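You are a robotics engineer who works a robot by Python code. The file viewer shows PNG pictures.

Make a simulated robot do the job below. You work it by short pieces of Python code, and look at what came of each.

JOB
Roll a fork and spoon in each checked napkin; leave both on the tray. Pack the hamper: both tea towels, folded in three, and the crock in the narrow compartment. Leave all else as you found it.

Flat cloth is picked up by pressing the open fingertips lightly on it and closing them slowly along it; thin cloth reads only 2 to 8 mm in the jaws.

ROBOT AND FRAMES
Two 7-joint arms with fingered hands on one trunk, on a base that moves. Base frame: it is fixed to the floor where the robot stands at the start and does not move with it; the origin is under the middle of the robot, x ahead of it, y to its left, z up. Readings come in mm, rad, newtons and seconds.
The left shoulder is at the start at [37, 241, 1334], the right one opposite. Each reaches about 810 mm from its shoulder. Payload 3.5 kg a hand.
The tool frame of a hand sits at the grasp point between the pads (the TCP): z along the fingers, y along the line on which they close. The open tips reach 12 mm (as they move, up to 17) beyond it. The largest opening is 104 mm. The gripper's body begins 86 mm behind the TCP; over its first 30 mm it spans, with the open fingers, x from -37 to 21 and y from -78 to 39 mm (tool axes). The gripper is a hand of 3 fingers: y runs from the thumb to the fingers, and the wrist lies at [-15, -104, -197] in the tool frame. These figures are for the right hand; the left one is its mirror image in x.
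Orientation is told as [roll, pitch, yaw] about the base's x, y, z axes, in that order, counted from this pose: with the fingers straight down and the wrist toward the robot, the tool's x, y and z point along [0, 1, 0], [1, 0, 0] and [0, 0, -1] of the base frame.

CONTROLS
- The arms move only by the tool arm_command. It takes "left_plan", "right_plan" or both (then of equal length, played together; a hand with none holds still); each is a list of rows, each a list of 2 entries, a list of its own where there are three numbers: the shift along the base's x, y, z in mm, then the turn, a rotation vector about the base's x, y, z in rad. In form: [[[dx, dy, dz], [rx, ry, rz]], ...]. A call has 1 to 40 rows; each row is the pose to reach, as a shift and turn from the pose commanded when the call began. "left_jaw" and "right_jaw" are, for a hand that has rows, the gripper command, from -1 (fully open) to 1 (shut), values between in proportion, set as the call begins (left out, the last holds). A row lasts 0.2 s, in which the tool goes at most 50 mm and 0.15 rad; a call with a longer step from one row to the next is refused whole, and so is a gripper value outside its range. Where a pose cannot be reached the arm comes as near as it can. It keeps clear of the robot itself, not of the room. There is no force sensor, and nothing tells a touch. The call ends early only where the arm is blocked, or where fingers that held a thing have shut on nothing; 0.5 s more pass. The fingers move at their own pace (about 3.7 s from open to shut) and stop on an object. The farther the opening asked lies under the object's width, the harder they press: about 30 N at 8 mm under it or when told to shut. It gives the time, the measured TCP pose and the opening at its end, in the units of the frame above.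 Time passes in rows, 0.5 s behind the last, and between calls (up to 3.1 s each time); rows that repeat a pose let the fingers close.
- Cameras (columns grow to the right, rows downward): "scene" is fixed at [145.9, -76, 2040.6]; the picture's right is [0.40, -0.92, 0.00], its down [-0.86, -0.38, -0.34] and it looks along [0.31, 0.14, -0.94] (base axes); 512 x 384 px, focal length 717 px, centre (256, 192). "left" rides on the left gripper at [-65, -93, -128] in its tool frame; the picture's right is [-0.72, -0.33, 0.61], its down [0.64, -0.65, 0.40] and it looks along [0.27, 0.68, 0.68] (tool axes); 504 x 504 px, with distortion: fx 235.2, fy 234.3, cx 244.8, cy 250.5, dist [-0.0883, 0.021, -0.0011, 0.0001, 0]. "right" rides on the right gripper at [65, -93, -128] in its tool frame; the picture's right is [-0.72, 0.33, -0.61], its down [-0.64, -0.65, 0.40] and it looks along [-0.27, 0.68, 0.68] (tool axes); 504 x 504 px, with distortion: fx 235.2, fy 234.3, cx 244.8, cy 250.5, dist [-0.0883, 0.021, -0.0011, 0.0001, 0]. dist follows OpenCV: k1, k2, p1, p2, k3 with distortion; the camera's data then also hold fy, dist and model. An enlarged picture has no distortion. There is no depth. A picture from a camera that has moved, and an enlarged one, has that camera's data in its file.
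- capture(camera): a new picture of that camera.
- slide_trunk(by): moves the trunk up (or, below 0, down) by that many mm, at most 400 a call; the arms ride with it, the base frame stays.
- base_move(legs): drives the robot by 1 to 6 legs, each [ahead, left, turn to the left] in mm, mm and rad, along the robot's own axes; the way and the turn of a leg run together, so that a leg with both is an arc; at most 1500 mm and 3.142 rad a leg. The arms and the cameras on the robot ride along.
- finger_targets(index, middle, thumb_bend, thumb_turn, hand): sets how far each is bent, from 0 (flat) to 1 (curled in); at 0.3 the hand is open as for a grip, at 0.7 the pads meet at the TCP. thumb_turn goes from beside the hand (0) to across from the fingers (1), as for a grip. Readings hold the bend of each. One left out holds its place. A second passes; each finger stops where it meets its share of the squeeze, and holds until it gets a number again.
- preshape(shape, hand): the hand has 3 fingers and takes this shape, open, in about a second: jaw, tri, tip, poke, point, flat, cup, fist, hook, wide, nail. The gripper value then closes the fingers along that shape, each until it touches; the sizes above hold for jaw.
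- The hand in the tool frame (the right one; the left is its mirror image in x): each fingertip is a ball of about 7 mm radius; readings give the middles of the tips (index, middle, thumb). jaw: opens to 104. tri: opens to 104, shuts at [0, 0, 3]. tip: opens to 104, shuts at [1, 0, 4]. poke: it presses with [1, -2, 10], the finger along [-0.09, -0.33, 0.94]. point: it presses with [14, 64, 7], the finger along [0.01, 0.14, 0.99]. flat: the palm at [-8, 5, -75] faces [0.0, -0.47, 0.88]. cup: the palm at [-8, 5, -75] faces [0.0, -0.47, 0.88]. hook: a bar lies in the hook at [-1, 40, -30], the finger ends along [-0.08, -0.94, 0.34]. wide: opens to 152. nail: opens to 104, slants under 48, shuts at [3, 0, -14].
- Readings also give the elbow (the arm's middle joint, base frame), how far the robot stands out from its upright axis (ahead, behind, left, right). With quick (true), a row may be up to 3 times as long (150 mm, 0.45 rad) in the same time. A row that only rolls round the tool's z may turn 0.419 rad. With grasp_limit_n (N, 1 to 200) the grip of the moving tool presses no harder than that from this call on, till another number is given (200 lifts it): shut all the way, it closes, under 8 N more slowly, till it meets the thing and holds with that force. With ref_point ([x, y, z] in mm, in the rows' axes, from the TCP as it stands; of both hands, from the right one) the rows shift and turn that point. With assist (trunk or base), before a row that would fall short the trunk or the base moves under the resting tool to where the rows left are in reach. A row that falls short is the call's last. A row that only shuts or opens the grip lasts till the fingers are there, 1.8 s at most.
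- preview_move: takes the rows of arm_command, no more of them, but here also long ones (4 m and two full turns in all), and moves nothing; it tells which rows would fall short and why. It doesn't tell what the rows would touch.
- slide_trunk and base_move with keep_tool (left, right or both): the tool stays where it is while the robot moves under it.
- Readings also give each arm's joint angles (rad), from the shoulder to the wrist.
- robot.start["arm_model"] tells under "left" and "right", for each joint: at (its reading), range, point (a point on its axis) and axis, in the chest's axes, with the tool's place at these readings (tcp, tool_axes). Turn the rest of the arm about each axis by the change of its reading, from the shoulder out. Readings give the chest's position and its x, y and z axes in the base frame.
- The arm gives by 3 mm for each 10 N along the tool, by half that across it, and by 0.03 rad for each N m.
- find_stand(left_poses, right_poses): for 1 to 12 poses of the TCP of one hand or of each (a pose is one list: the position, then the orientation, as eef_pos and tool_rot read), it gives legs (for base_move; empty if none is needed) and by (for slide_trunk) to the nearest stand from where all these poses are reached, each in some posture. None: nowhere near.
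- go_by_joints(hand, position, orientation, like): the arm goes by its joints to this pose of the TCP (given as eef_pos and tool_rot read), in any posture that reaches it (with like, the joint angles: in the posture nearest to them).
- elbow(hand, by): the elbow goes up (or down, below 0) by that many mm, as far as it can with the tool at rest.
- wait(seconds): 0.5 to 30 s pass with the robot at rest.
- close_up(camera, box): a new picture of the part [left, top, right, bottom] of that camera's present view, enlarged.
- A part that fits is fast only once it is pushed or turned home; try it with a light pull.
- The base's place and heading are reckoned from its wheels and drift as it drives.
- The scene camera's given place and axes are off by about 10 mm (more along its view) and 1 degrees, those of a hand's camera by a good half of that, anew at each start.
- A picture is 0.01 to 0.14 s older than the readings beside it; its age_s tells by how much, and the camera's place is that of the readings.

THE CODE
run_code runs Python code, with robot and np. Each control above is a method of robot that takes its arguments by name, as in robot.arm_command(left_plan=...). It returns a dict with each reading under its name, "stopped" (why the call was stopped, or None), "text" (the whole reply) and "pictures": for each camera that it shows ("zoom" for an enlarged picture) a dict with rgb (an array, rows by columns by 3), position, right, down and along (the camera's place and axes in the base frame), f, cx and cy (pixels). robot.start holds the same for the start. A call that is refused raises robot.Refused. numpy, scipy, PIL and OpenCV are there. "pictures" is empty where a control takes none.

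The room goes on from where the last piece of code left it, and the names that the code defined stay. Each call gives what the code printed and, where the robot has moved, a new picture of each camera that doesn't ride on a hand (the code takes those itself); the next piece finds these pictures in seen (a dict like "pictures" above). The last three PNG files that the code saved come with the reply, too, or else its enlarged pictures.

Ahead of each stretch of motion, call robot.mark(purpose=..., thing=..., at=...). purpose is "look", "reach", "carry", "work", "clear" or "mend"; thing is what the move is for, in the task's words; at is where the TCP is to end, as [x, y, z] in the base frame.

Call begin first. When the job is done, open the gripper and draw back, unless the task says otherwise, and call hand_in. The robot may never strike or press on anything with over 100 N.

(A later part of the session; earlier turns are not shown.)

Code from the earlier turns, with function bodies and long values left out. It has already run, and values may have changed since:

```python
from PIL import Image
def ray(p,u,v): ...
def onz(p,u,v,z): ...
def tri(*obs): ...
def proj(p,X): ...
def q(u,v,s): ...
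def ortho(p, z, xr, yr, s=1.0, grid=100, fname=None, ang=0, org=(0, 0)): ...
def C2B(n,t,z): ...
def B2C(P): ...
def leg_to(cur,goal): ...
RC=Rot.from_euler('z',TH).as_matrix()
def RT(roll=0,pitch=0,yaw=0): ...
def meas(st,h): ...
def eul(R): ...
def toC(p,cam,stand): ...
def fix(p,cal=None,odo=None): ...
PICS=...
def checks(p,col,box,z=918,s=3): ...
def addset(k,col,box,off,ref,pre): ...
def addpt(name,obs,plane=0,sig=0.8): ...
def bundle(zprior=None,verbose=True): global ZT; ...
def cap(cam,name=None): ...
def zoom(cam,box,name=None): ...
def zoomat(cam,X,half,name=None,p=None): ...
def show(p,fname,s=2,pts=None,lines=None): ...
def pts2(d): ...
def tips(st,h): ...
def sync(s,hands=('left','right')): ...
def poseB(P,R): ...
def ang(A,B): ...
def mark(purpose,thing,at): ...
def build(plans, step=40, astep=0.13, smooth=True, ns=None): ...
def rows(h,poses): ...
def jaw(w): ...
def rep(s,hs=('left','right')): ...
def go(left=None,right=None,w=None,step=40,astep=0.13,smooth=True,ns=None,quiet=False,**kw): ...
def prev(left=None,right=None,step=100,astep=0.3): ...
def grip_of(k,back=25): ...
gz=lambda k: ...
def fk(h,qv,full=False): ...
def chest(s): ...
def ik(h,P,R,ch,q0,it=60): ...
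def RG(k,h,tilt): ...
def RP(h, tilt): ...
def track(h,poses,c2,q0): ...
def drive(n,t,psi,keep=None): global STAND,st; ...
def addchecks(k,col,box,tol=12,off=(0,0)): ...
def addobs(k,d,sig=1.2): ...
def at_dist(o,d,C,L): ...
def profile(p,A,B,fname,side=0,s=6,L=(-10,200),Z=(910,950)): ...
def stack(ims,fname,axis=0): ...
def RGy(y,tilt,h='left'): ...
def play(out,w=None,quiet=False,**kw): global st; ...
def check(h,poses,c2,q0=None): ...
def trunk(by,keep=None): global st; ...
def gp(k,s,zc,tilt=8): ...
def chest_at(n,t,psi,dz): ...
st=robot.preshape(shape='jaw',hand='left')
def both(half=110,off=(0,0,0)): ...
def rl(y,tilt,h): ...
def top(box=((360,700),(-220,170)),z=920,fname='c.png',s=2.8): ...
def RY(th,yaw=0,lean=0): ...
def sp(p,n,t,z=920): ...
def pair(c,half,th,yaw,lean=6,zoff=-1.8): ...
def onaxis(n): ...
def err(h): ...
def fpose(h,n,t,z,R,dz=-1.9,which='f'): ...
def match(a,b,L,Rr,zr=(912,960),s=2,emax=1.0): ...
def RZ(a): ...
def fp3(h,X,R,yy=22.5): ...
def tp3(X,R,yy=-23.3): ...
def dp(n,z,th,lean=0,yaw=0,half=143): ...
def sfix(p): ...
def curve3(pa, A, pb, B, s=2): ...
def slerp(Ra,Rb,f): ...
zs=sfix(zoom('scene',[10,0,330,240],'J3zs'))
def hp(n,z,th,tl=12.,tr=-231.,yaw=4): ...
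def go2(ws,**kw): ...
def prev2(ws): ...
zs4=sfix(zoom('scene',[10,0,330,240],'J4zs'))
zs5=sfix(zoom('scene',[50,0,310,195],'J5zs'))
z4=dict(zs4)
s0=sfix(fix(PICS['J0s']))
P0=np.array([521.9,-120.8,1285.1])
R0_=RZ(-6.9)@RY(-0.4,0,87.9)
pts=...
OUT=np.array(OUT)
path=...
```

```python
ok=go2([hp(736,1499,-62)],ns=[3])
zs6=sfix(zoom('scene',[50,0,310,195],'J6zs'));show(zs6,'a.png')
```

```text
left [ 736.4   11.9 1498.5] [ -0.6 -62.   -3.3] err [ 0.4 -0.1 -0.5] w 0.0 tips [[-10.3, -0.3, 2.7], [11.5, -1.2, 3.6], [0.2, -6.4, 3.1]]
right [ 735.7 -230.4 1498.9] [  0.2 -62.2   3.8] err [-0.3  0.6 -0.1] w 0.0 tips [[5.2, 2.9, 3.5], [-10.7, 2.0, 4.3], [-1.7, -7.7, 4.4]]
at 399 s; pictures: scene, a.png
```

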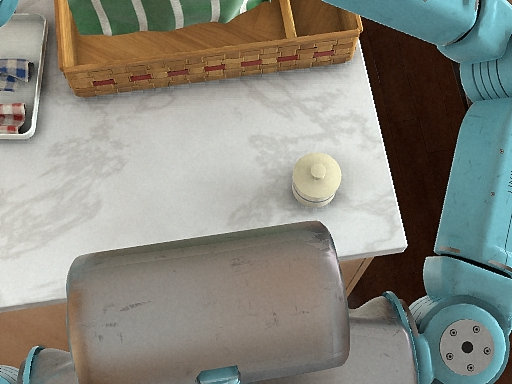

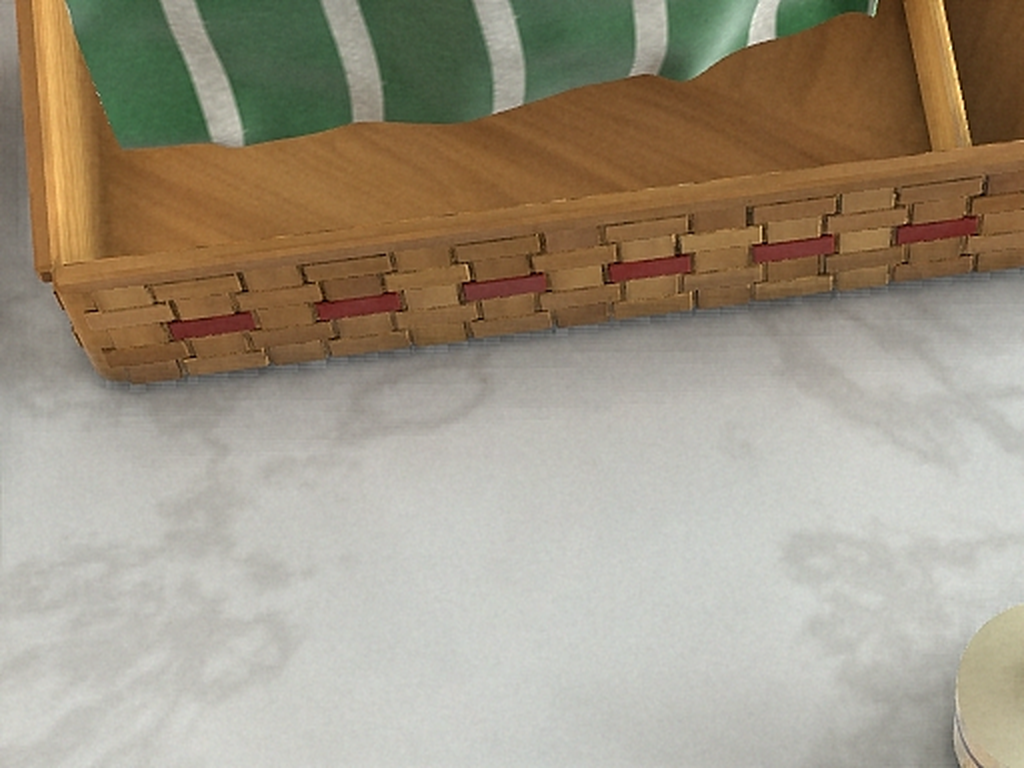

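```python
Z=[sfix(zoom('scene',[50,0,310,195])) for i in range(5)]
I=Image.new('RGB',(1024,1000))
for i,z_ in enumerate(Z): I.paste(show(z_,None).crop((0,0,1024,200)),(0,200*i))
I.save('a.png')
```

```text
at 402 s; pictures: a.png
```

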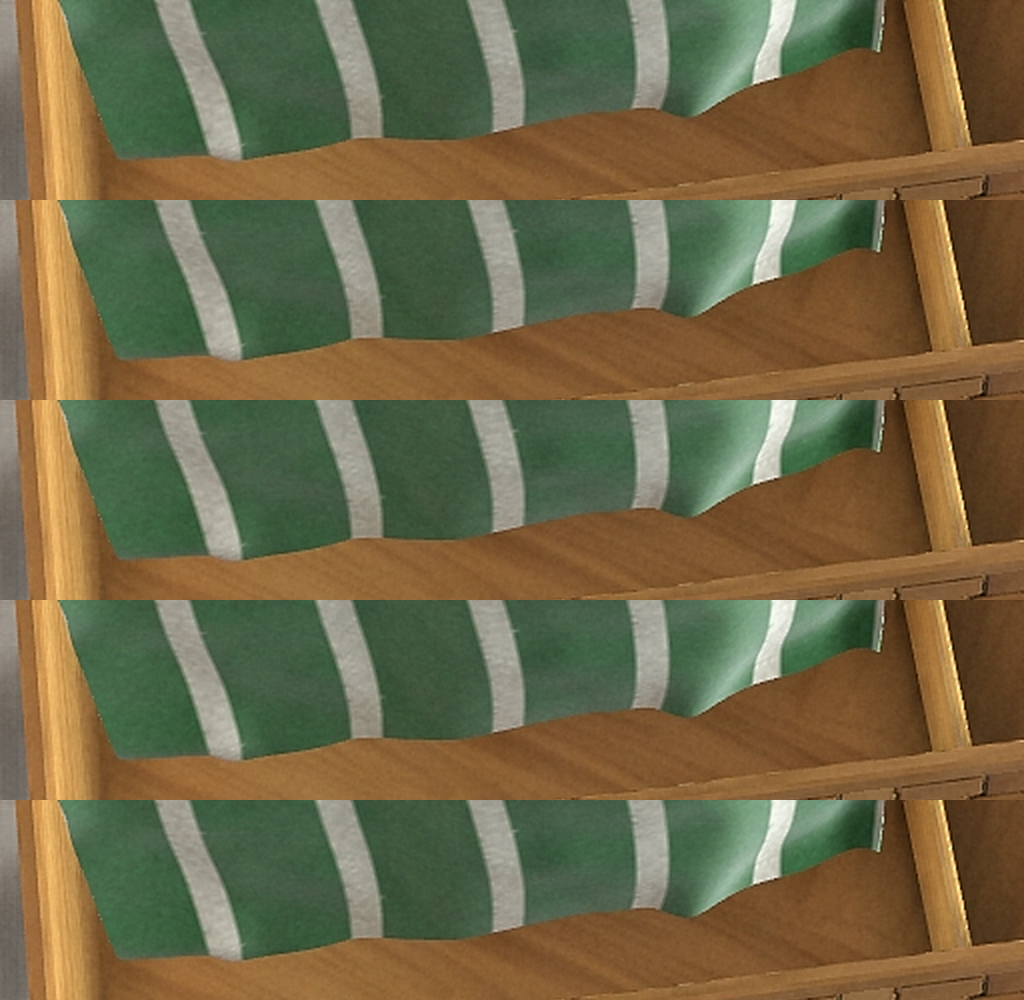

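```python
z4=dict(Z[-1]);z4['position']=Z[-1]['position']-np.array([146.5,0.2,8.5])
for a_,b_ in [((247,378),(119,158)),((336,380),(227,159)),((457,367),(369,138)),((576,361),(510,129)),((696,345),(649,108)),((792,318),(765,82))]:
    X,e=tri((zs,*q(*a_,2)),(z4,*q(*b_,2)));print(X.round(0),e)
o,d=ray(Z[-1],*q(880,52,2));print([(o+d*(zz-o[2])/d[2]).round(0) for zz in (1020,1035)])
```

```text
[644.  39. 959.] [0.3, 0.3]
[634.  -8. 964.] [0.8, 0.8]
[621. -72. 986.] [0.5, 0.5]
[ 611. -133.  995.] [0.5, 0.5]
[ 605. -193. 1006.] [0.2, 0.2]
[ 622. -245.  990.] [0.0, 0.0]
[array([ 762., -293., 1020.]), array([ 752., -291., 1035.])]
at 402 s; pictures: none, as the robot has not moved
```

```python
mark('work','green tea towel: fold in three in the hamper',[898,12,1252])
trunk(-75)
print(st['left_elbow'],st['right_elbow'])
ws=[hp(722,1424,-58),hp(742,1408,-57),hp(765,1394,-55),hp(790,1368,-53),hp(898,1252,-45)]
r=prev2(ws)
zs7=sfix(zoom('scene',[50,0,310,195],'J7zs'));show(zs7,'a.png')
```

```text
[ 158.078 -136.282 1214.7  ] 6.886331332610637 None
left [ 734.4   12.  1425. ] [  0.3 -62.   -4.3] err [0. 0. 0.] w 0.0 tips [[-10.3, -0.3, 2.7], [11.5, -1.2, 3.6], [0.2, -6.4, 3.1]]
right [ 735.1 -230.7 1425.2] [  0.4 -61.8   3.7] err [0. 0. 0.] w 0.0 tips [[5.2, 2.9, 3.5], [-10.7, 2.0, 4.3], [-1.7, -7.7, 4.4]]
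[290.0, 411.0, 1190.0] [630.0, -88.0, 1196.0]
6 rows: every row is in reach
left fingertips at the last pose, as now bent (base frame): [[754.0, 493.0, 1249.0], [744.0, 512.0, 1247.0], [746.0, 500.0, 1244.0]]
right fingertips at the last pose, as now bent (base frame): [[881.0, 303.0, 1250.0], [890.0, 290.0, 1249.0], [879.0, 293.0, 1242.0]]
at 404 s; pictures: scene, a.png
```

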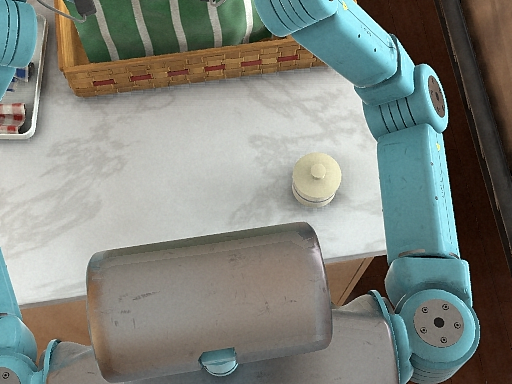

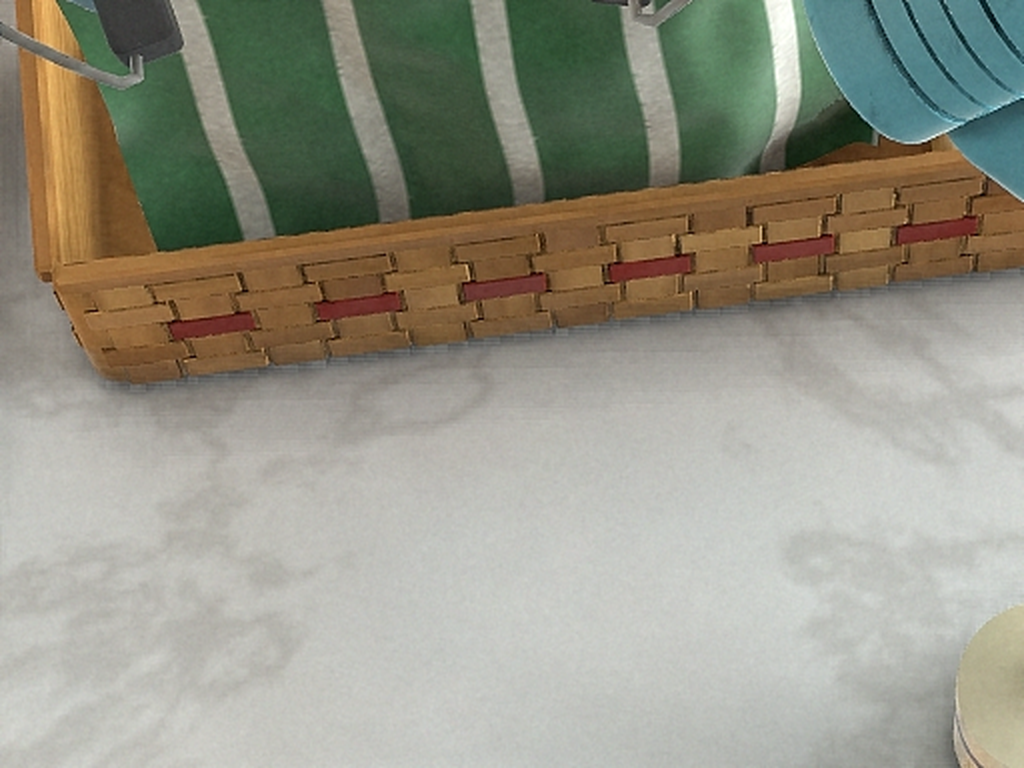

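```python
ok=go2(ws,step=[6,9,10,13,15])
zs8=sfix(zoom('scene',[50,0,310,195],'J8zs'));show(zs8,'a.png')
a=cap('left','J8l');b=cap('right','J8r');show(a,'b.png');show(b,'c.png')
print(st['left_elbow'],st['right_elbow'])
```

```text
left [ 899.8   11.8 1250.5] [  0.  -45.1  -4.1] err [ 1.8 -0.2 -1.5] w 0.0 tips [[-10.3, -0.3, 2.7], [11.5, -1.2, 3.6], [0.2, -6.4, 3.1]]
right [ 898.5 -230.8 1250.4] [ -0.1 -45.5   4. ] err [ 0.5  0.2 -1.6] w 0.0 tips [[5.2, 2.9, 3.5], [-10.7, 1.6, 5.5], [-1.7, -7.7, 4.4]]
[319.0, 377.0, 1167.0] [617.0, -66.0, 1175.0]
at 411 s; pictures: scene, a.png, b.png, c.png
```

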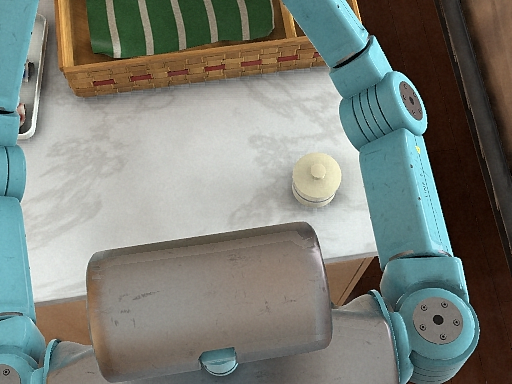

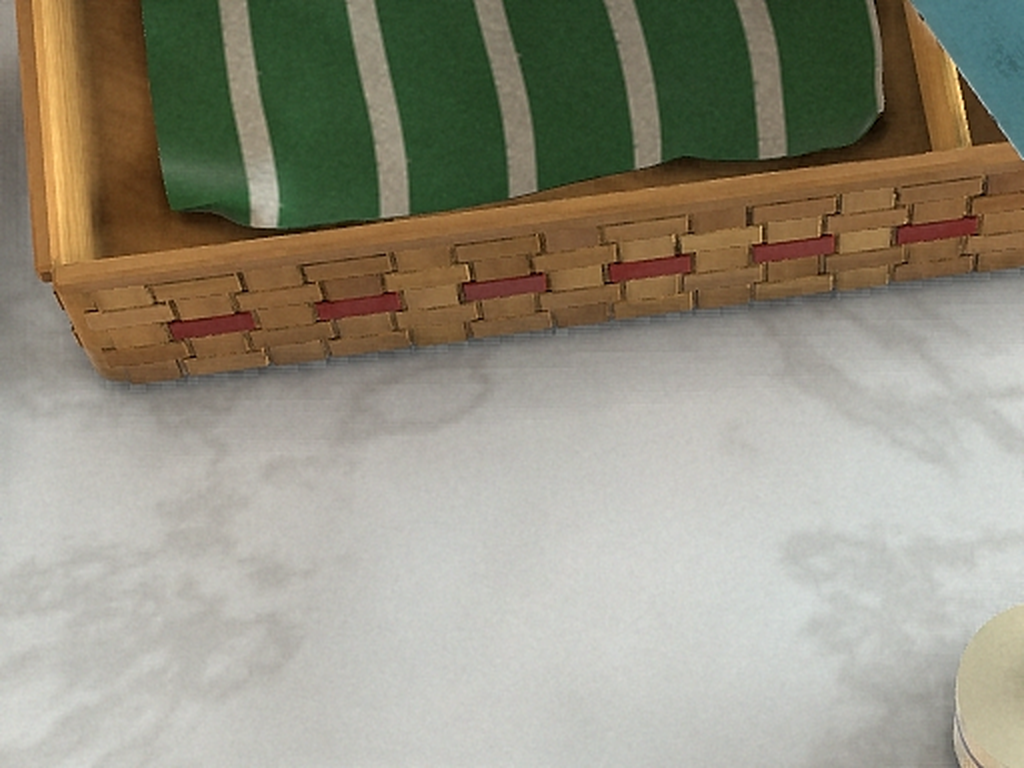

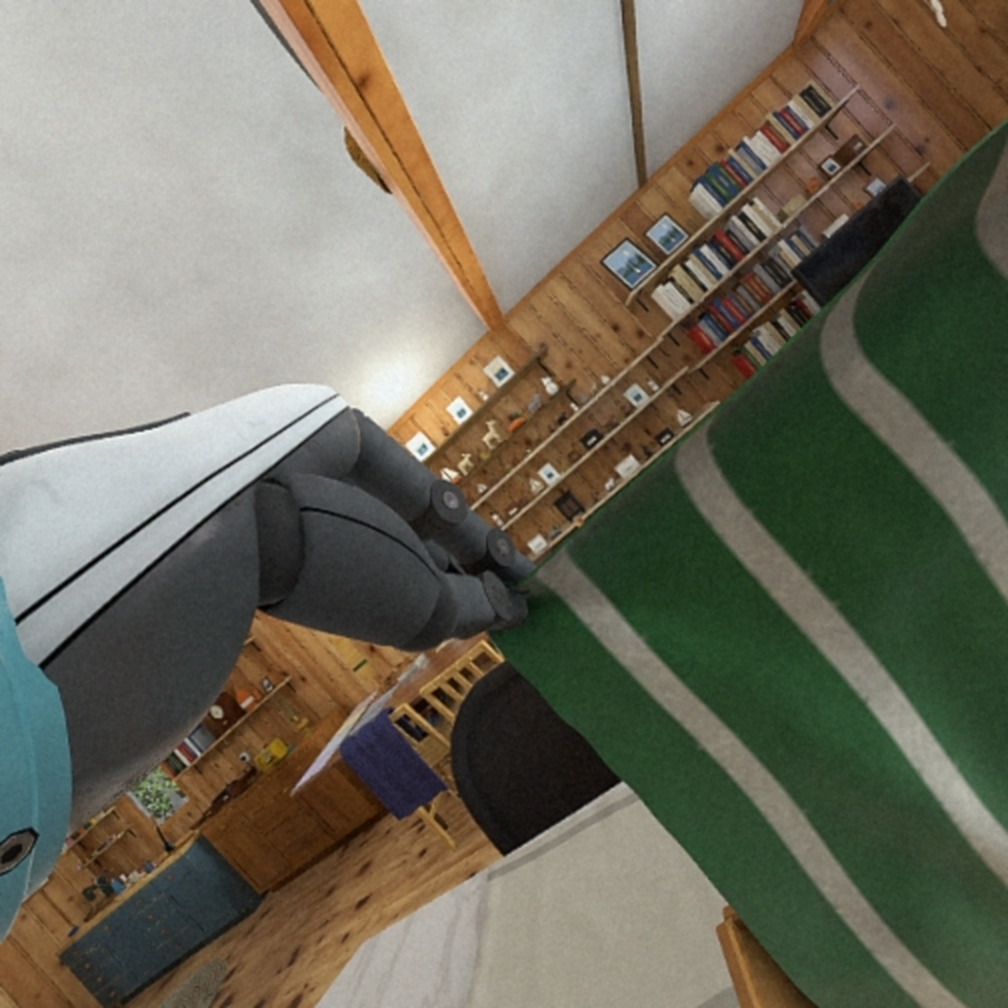

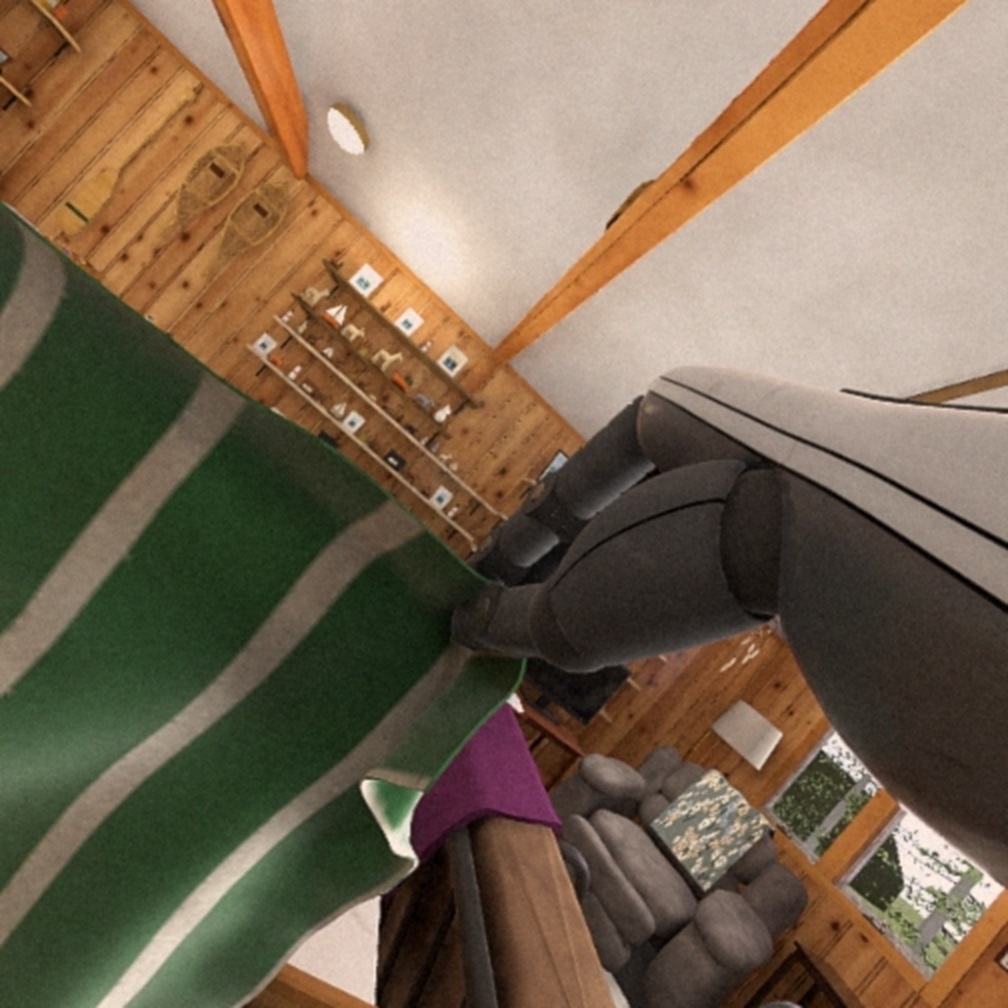

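```python
za=sfix(zoom('scene',[80,0,190,82],'J9a'));zb=sfix(zoom('scene',[180,0,290,82],'J9b'));show(za,'a.png');show(zb,'b.png')
zs8=sfix(zoom('scene',[50,0,310,195],'J8zs'))
ortho(zs8,926,(700,920),(-340,90),2.3,grid=50,fname='c.png')
```

```text
at 411 s; pictures: a.png, b.png, c.png
```

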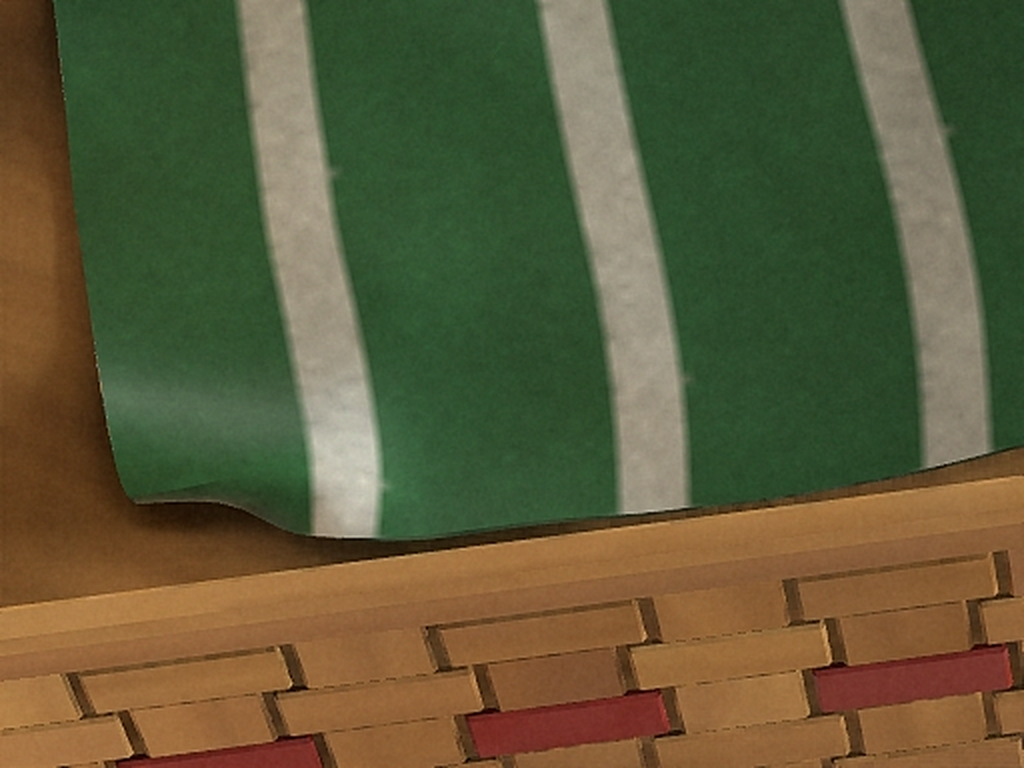

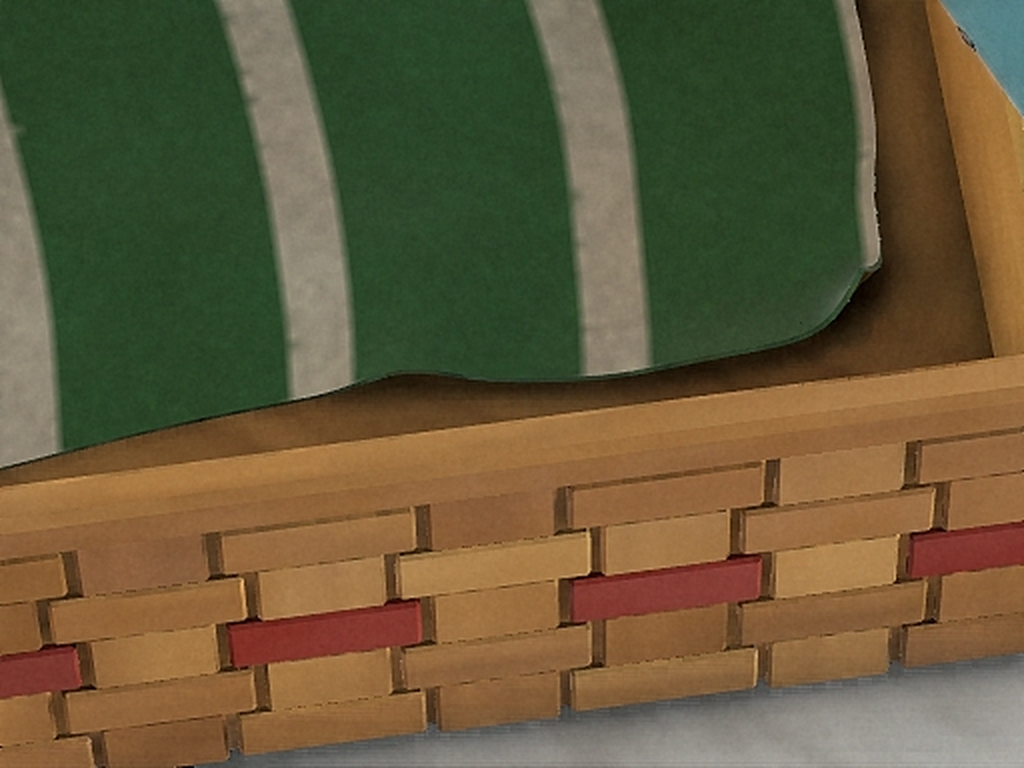

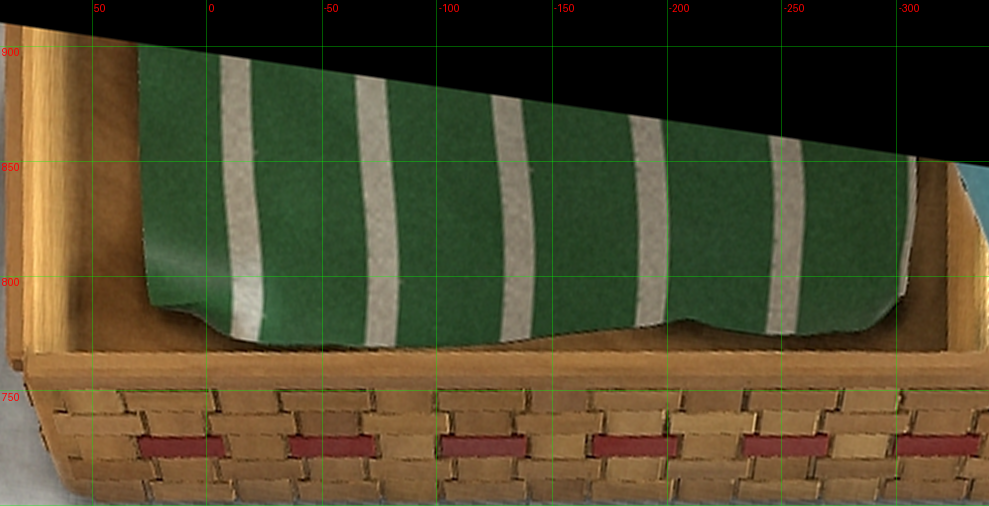

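```python
ws=[hp(904,1238,-44),hp(890,1222,-43),hp(760,1096,-34),hp(746,1082,-33)]
r=prev2(ws)
if 'every row' in r['text']:
    mark('work','green tea towel: fold in three in the hamper',ws[-1][0][0])
    ok=go2(ws,step=[7,10,16,8])
    zs=sfix(zoom('scene',[50,0,310,195],'J10s'));show(zs,'a.png')
    a=cap('left','J10l');b=cap('right','J10r');show(a,'b.png');show(b,'c.png')
    print(st['left_elbow'],st['right_elbow'])
```

```text
5 rows: every row is in reach
left fingertips at the last pose, as now bent (base frame): [[626.0, 410.0, 1078.0], [615.0, 429.0, 1077.0], [618.0, 416.0, 1074.0]]
right fingertips at the last pose, as now bent (base frame): [[753.0, 220.0, 1079.0], [762.0, 207.0, 1078.0], [750.0, 209.0, 1073.0]]
left [ 747.3   12.2 1081.1] [ -0.  -33.3  -3.9] err [ 1.3  0.2 -0.9] w 0.0 tips [[-9.7, -0.1, 3.1], [11.5, -1.2, 3.6], [0.2, -6.4, 3.1]]
right [ 746.6 -231.  1080.4] [ -0.5 -33.2   4.4] err [ 0.6  0.  -1.6] w 0.0 tips [[5.2, 2.9, 3.5], [-10.7, 1.6, 5.5], [-1.7, -7.7, 4.4]]
[216.0, 394.0, 1034.0] [599.0, -154.0, 1041.0]
at 416 s; pictures: scene, a.png, b.png, c.png
```

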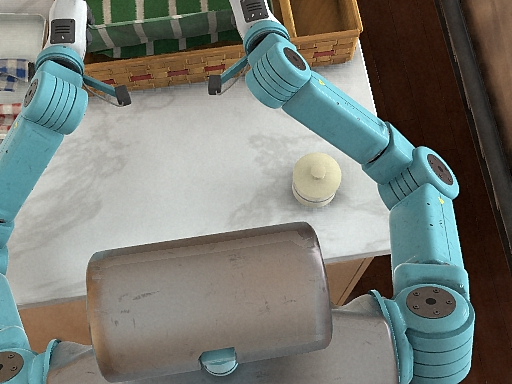

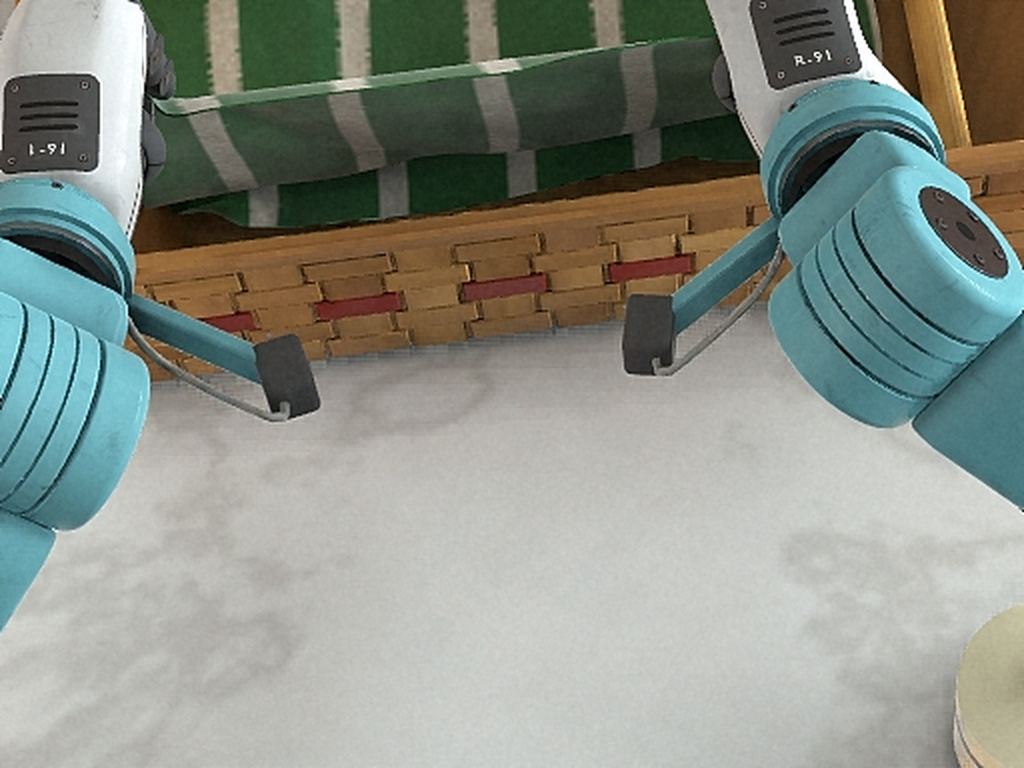

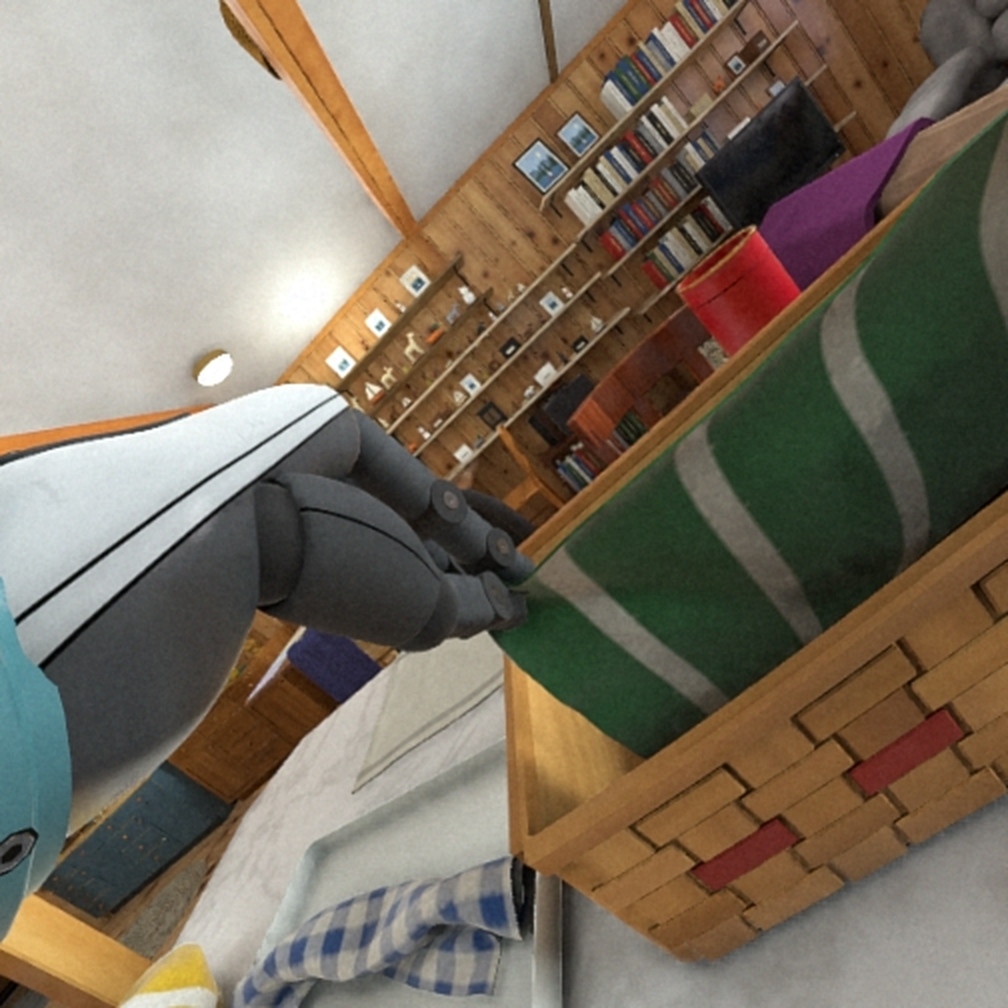

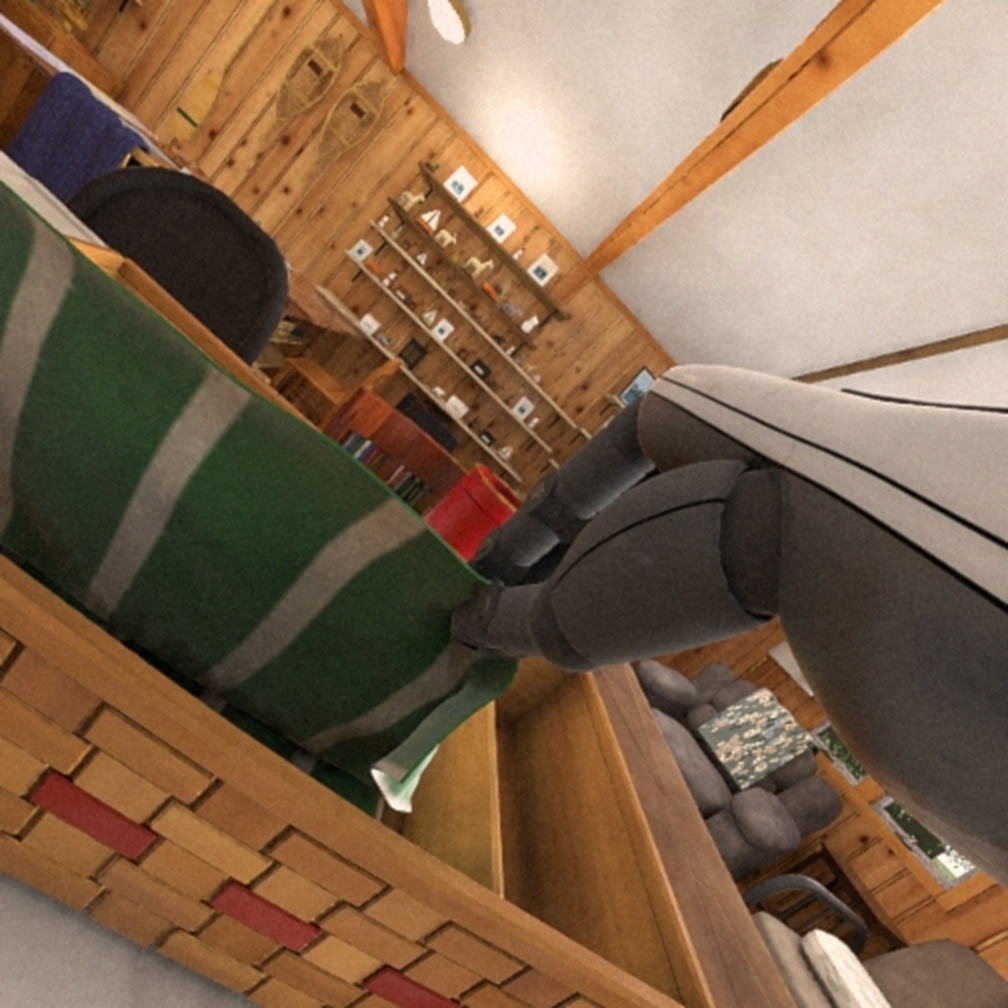

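```python
for uv in [(720,955),(850,875),(1000,785)]: print('base L',onz(a,*q(*uv,2),916).round(0))
for uv in [(10,895),(120,950),(230,1000)]: print('base R',onz(b,*q(*uv,2),916).round(0))
def onn(p,u,v,n):
    o,d=ray(p,u,v);return o+d*(n-o[0])/d[0]
for uv in [(530,838),(650,757),(820,637),(1000,497)]: print('rim inner top L',[onn(a,*q(*uv,2),n).round(0) for n in (710,716)])
for uv in [(5,557),(200,700),(400,835),(620,980)]: print('rim inner top R',[onn(b,*q(*uv,2),n).round(0) for n in (710,716)])
for uv in [(300,237),(600,198),(900,157)]:
    print('scene',[onn(zs,*q(*uv,2),n).round(0) for n in (710,716)])
c2=chest(st)
qq=st['right_joint angles']
for p in [(746,1082,-33),(790,1040,-30),(830,1005,-27),(880,972,-25),(905,975,-28)]:
    r=ik('right',*hp(*p)[1],c2,qq,100);qq=r[0];print(p,r[1].round(1),r[0].round(2),r[3].round(0))
print(RC.T@np.array(st['right_elbow']),RC.T@np.array(st['left_elbow']))
```

```text
base L [705.  47. 916.]
base L [708. -14. 916.]
base L [709. -75. 916.]
base R [ 702. -182.  916.]
base R [ 702. -221.  916.]
base R [ 703. -264.  916.]
rim inner top L [array([ 710.,   58., 1016.]), array([ 716.,   64., 1009.])]
rim inner top L [array([ 710.,    5., 1016.]), array([ 716.,    7., 1010.])]
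rim inner top L [array([ 710.,  -60., 1016.]), array([ 716.,  -61., 1009.])]
rim inner top L [array([ 710., -122., 1017.]), array([ 716., -126., 1010.])]
rim inner top R [array([ 710., -122., 1015.]), array([ 716., -118., 1009.])]
rim inner top R [array([ 710., -184., 1016.]), array([ 716., -184., 1009.])]
rim inner top R [array([ 710., -258., 1016.]), array([ 716., -262., 1010.])]
rim inner top R [array([ 710., -371., 1012.]), array([ 716., -382., 1005.])]
scene [array([ 710.,  -41., 1017.]), array([ 716.,  -40., 1007.])]
scene [array([ 710., -167., 1017.]), array([ 716., -167., 1007.])]
scene [array([ 710., -294., 1019.]), array([ 716., -295., 1009.])]
(746, 1082, -33) 0.0 [ 1.    0.34 -0.75  1.88  0.04 -1.36  0.78] [ 419. -456. 1042.]
(790, 1040, -30) 0.1 [ 1.02  0.29 -0.76  1.63  0.06 -1.19  0.76] [ 424. -443. 1044.]
(830, 1005, -27) 0.1 [ 1.07  0.23 -0.78  1.35  0.09 -1.04  0.73] [ 436. -423. 1055.]
(880, 972, -25) 0.1 [ 1.18  0.11 -0.79  0.92  0.14 -0.8   0.68] [ 455. -385. 1082.]
(905, 975, -28) 0.3 [ 1.25  0.04 -0.79  0.71  0.1  -0.64  0.69] [ 463. -366. 1100.]
[ 418.489 -455.394 1041.   ] [ 395.741  212.794 1034.   ]
at 416 s; pictures: none, as the robot has not moved
```

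```python
ws=[hp(748,1070,-32),hp(766,1056,-31),hp(826,1000,-27),hp(874,968,-24)]
r=prev2(ws)
if 'every row' in r['text']:
    mark('work','green tea towel: fold in three in the hamper',ws[-1][0][0])
    ok=go2(ws,step=[7,10,15,10])
    zs=sfix(zoom('scene',[50,0,310,195],'J11s'));show(zs,'a.png')
    a=cap('left','J11l');b=cap('right','J11r');show(a,'b.png');show(b,'c.png')
    print(RC.T@np.array(st['right_elbow']),RC.T@np.array(st['left_elbow']))
```

```text
4 rows: every row is in reach
left fingertips at the last pose, as now bent (base frame): [[733.0, 479.0, 964.0], [722.0, 498.0, 963.0], [724.0, 485.0, 961.0]]
right fingertips at the last pose, as now bent (base frame): [[860.0, 289.0, 964.0], [869.0, 276.0, 963.0], [856.0, 278.0, 960.0]]
left [876.   11.7 967.2] [ -0.3 -24.2  -4. ] err [ 2.  -0.3 -0.8] w 0.0 tips [[-9.7, -0.1, 3.1], [11.5, -1.2, 3.6], [0.2, -6.4, 3.1]]
right [ 874.8 -230.4  967.5] [ -0.4 -24.4   4.2] err [ 0.8  0.6 -0.5] w 0.0 tips [[5.2, 2.9, 3.5], [-10.7, 1.6, 5.5], [-1.7, -7.7, 4.4]]
[ 452.878 -385.915 1079.   ] [ 442.389  139.576 1072.   ]
at 420 s; pictures: scene, a.png, b.png, c.png
```

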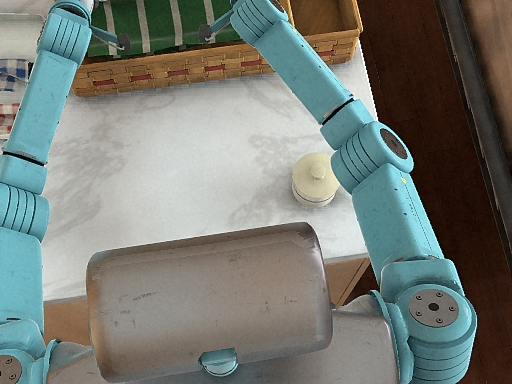

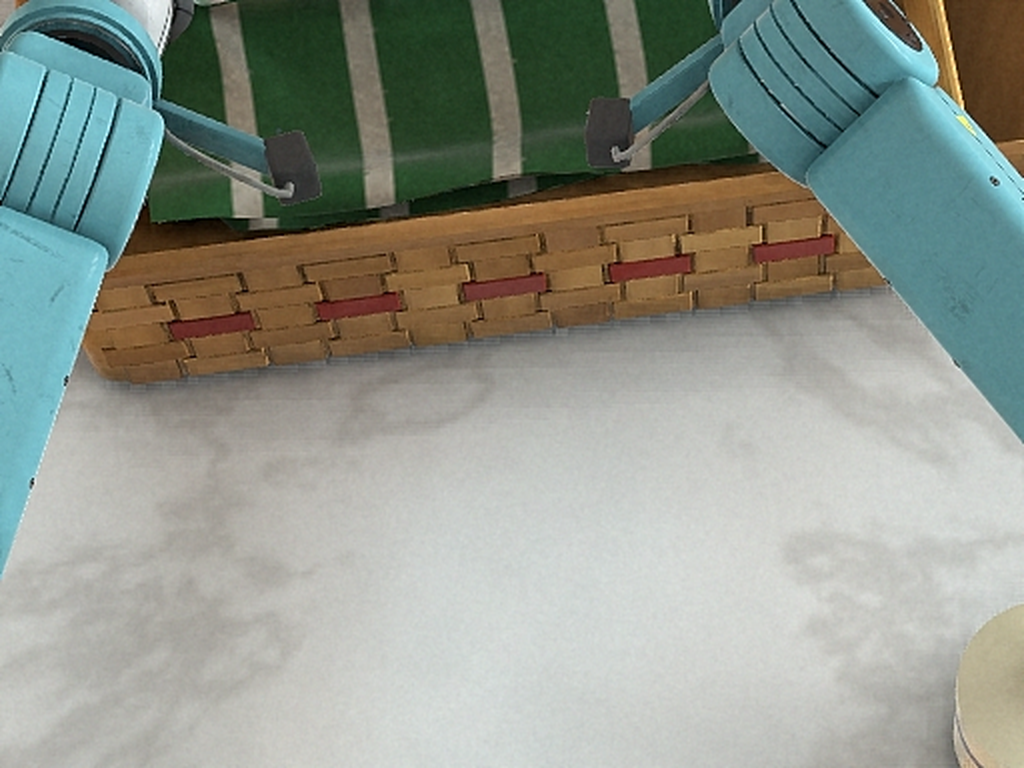

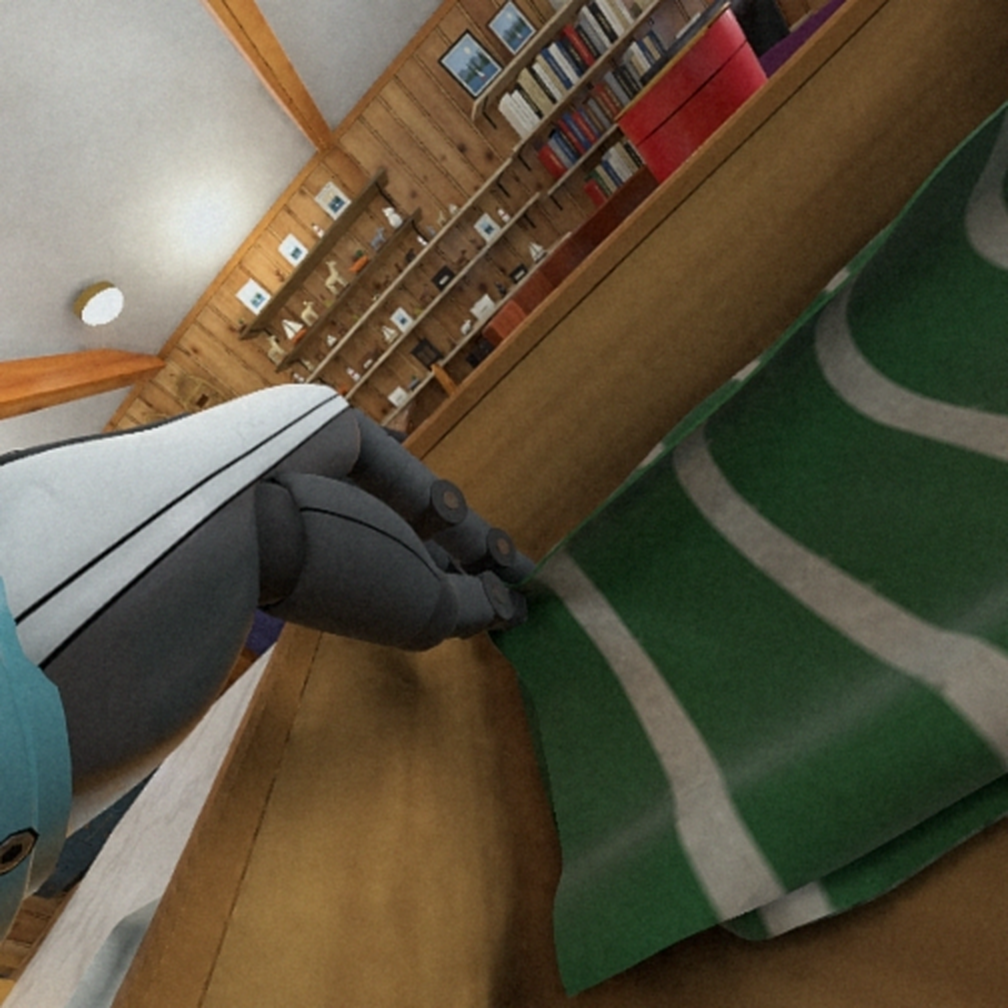

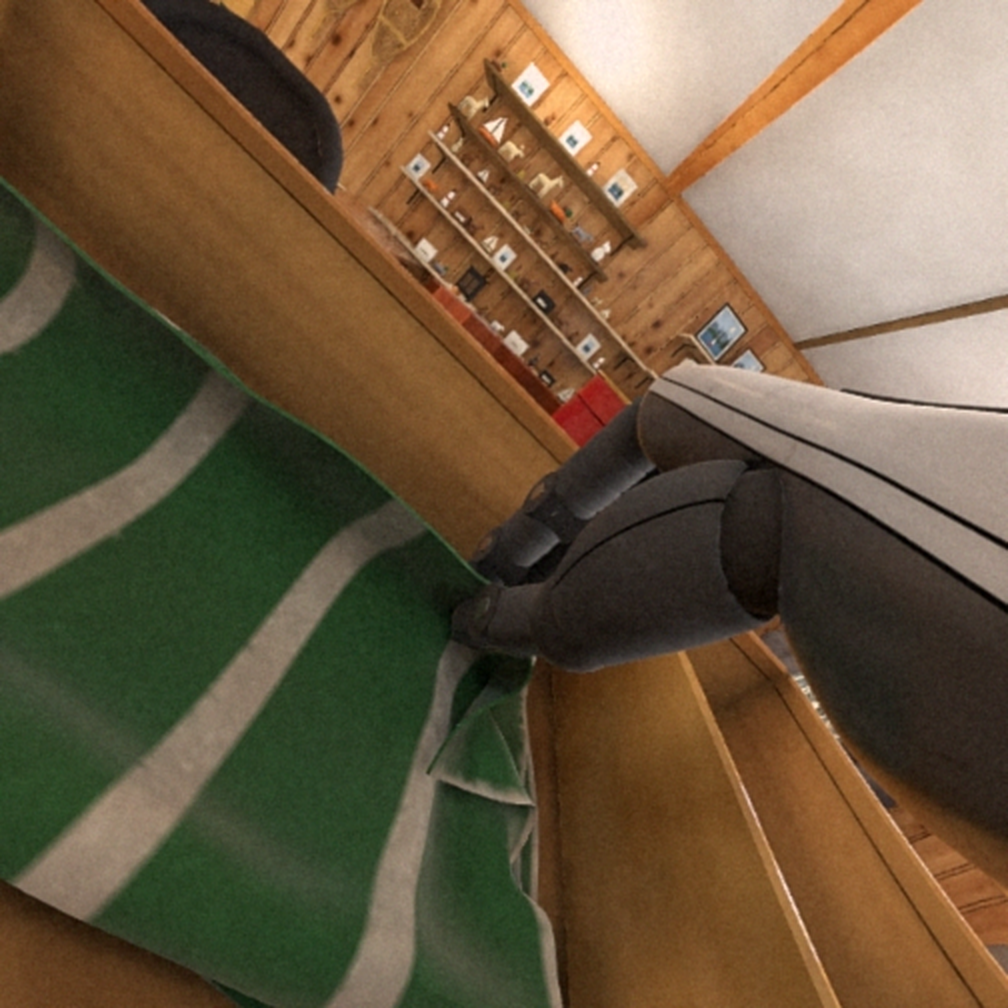

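```python
ws=[hp(882,966,-25),hp(890,966,-26),hp(904,972,-28),hp(904,1000,-28)]
r=prev2(ws)
if 'every row' in r['text']:
    mark('clear','green tea towel',ws[-1][0][0])
    ok=go2(ws,w=24,ns=[3,2,2,2])
    zs=sfix(zoom('scene',[50,0,310,195],'J12s'))
    a=cap('left','J12l');b=cap('right','J12r');show(a,'a.png');show(b,'b.png')
    c=zoomat('right',[880,-270,945],90,'J12z');show(c,'c.png')
```

```text
4 rows: every row is in reach
left fingertips at the last pose, as now bent (base frame): [[759.0, 496.0, 995.0], [748.0, 514.0, 995.0], [750.0, 502.0, 993.0]]
right fingertips at the last pose, as now bent (base frame): [[885.0, 306.0, 997.0], [895.0, 293.0, 995.0], [882.0, 294.0, 991.0]]
left [905.7  11.7 999.5] [ -0.3 -28.1  -3.9] err [ 1.7 -0.3 -0.5] w 25.9 tips [[-6.2, 18.6, 4.7], [11.0, 18.7, 3.7], [0.1, -20.6, 2.7]]
right [ 904.8 -231.1  998.3] [ -0.3 -27.9   4.1] err [ 0.8 -0.1 -1.7] w 24.8 tips [[6.4, 19.2, 4.2], [-11.1, 18.7, 3.7], [-0.1, -20.0, 2.6]]
at 423 s; pictures: scene, a.png, b.png, c.png
```

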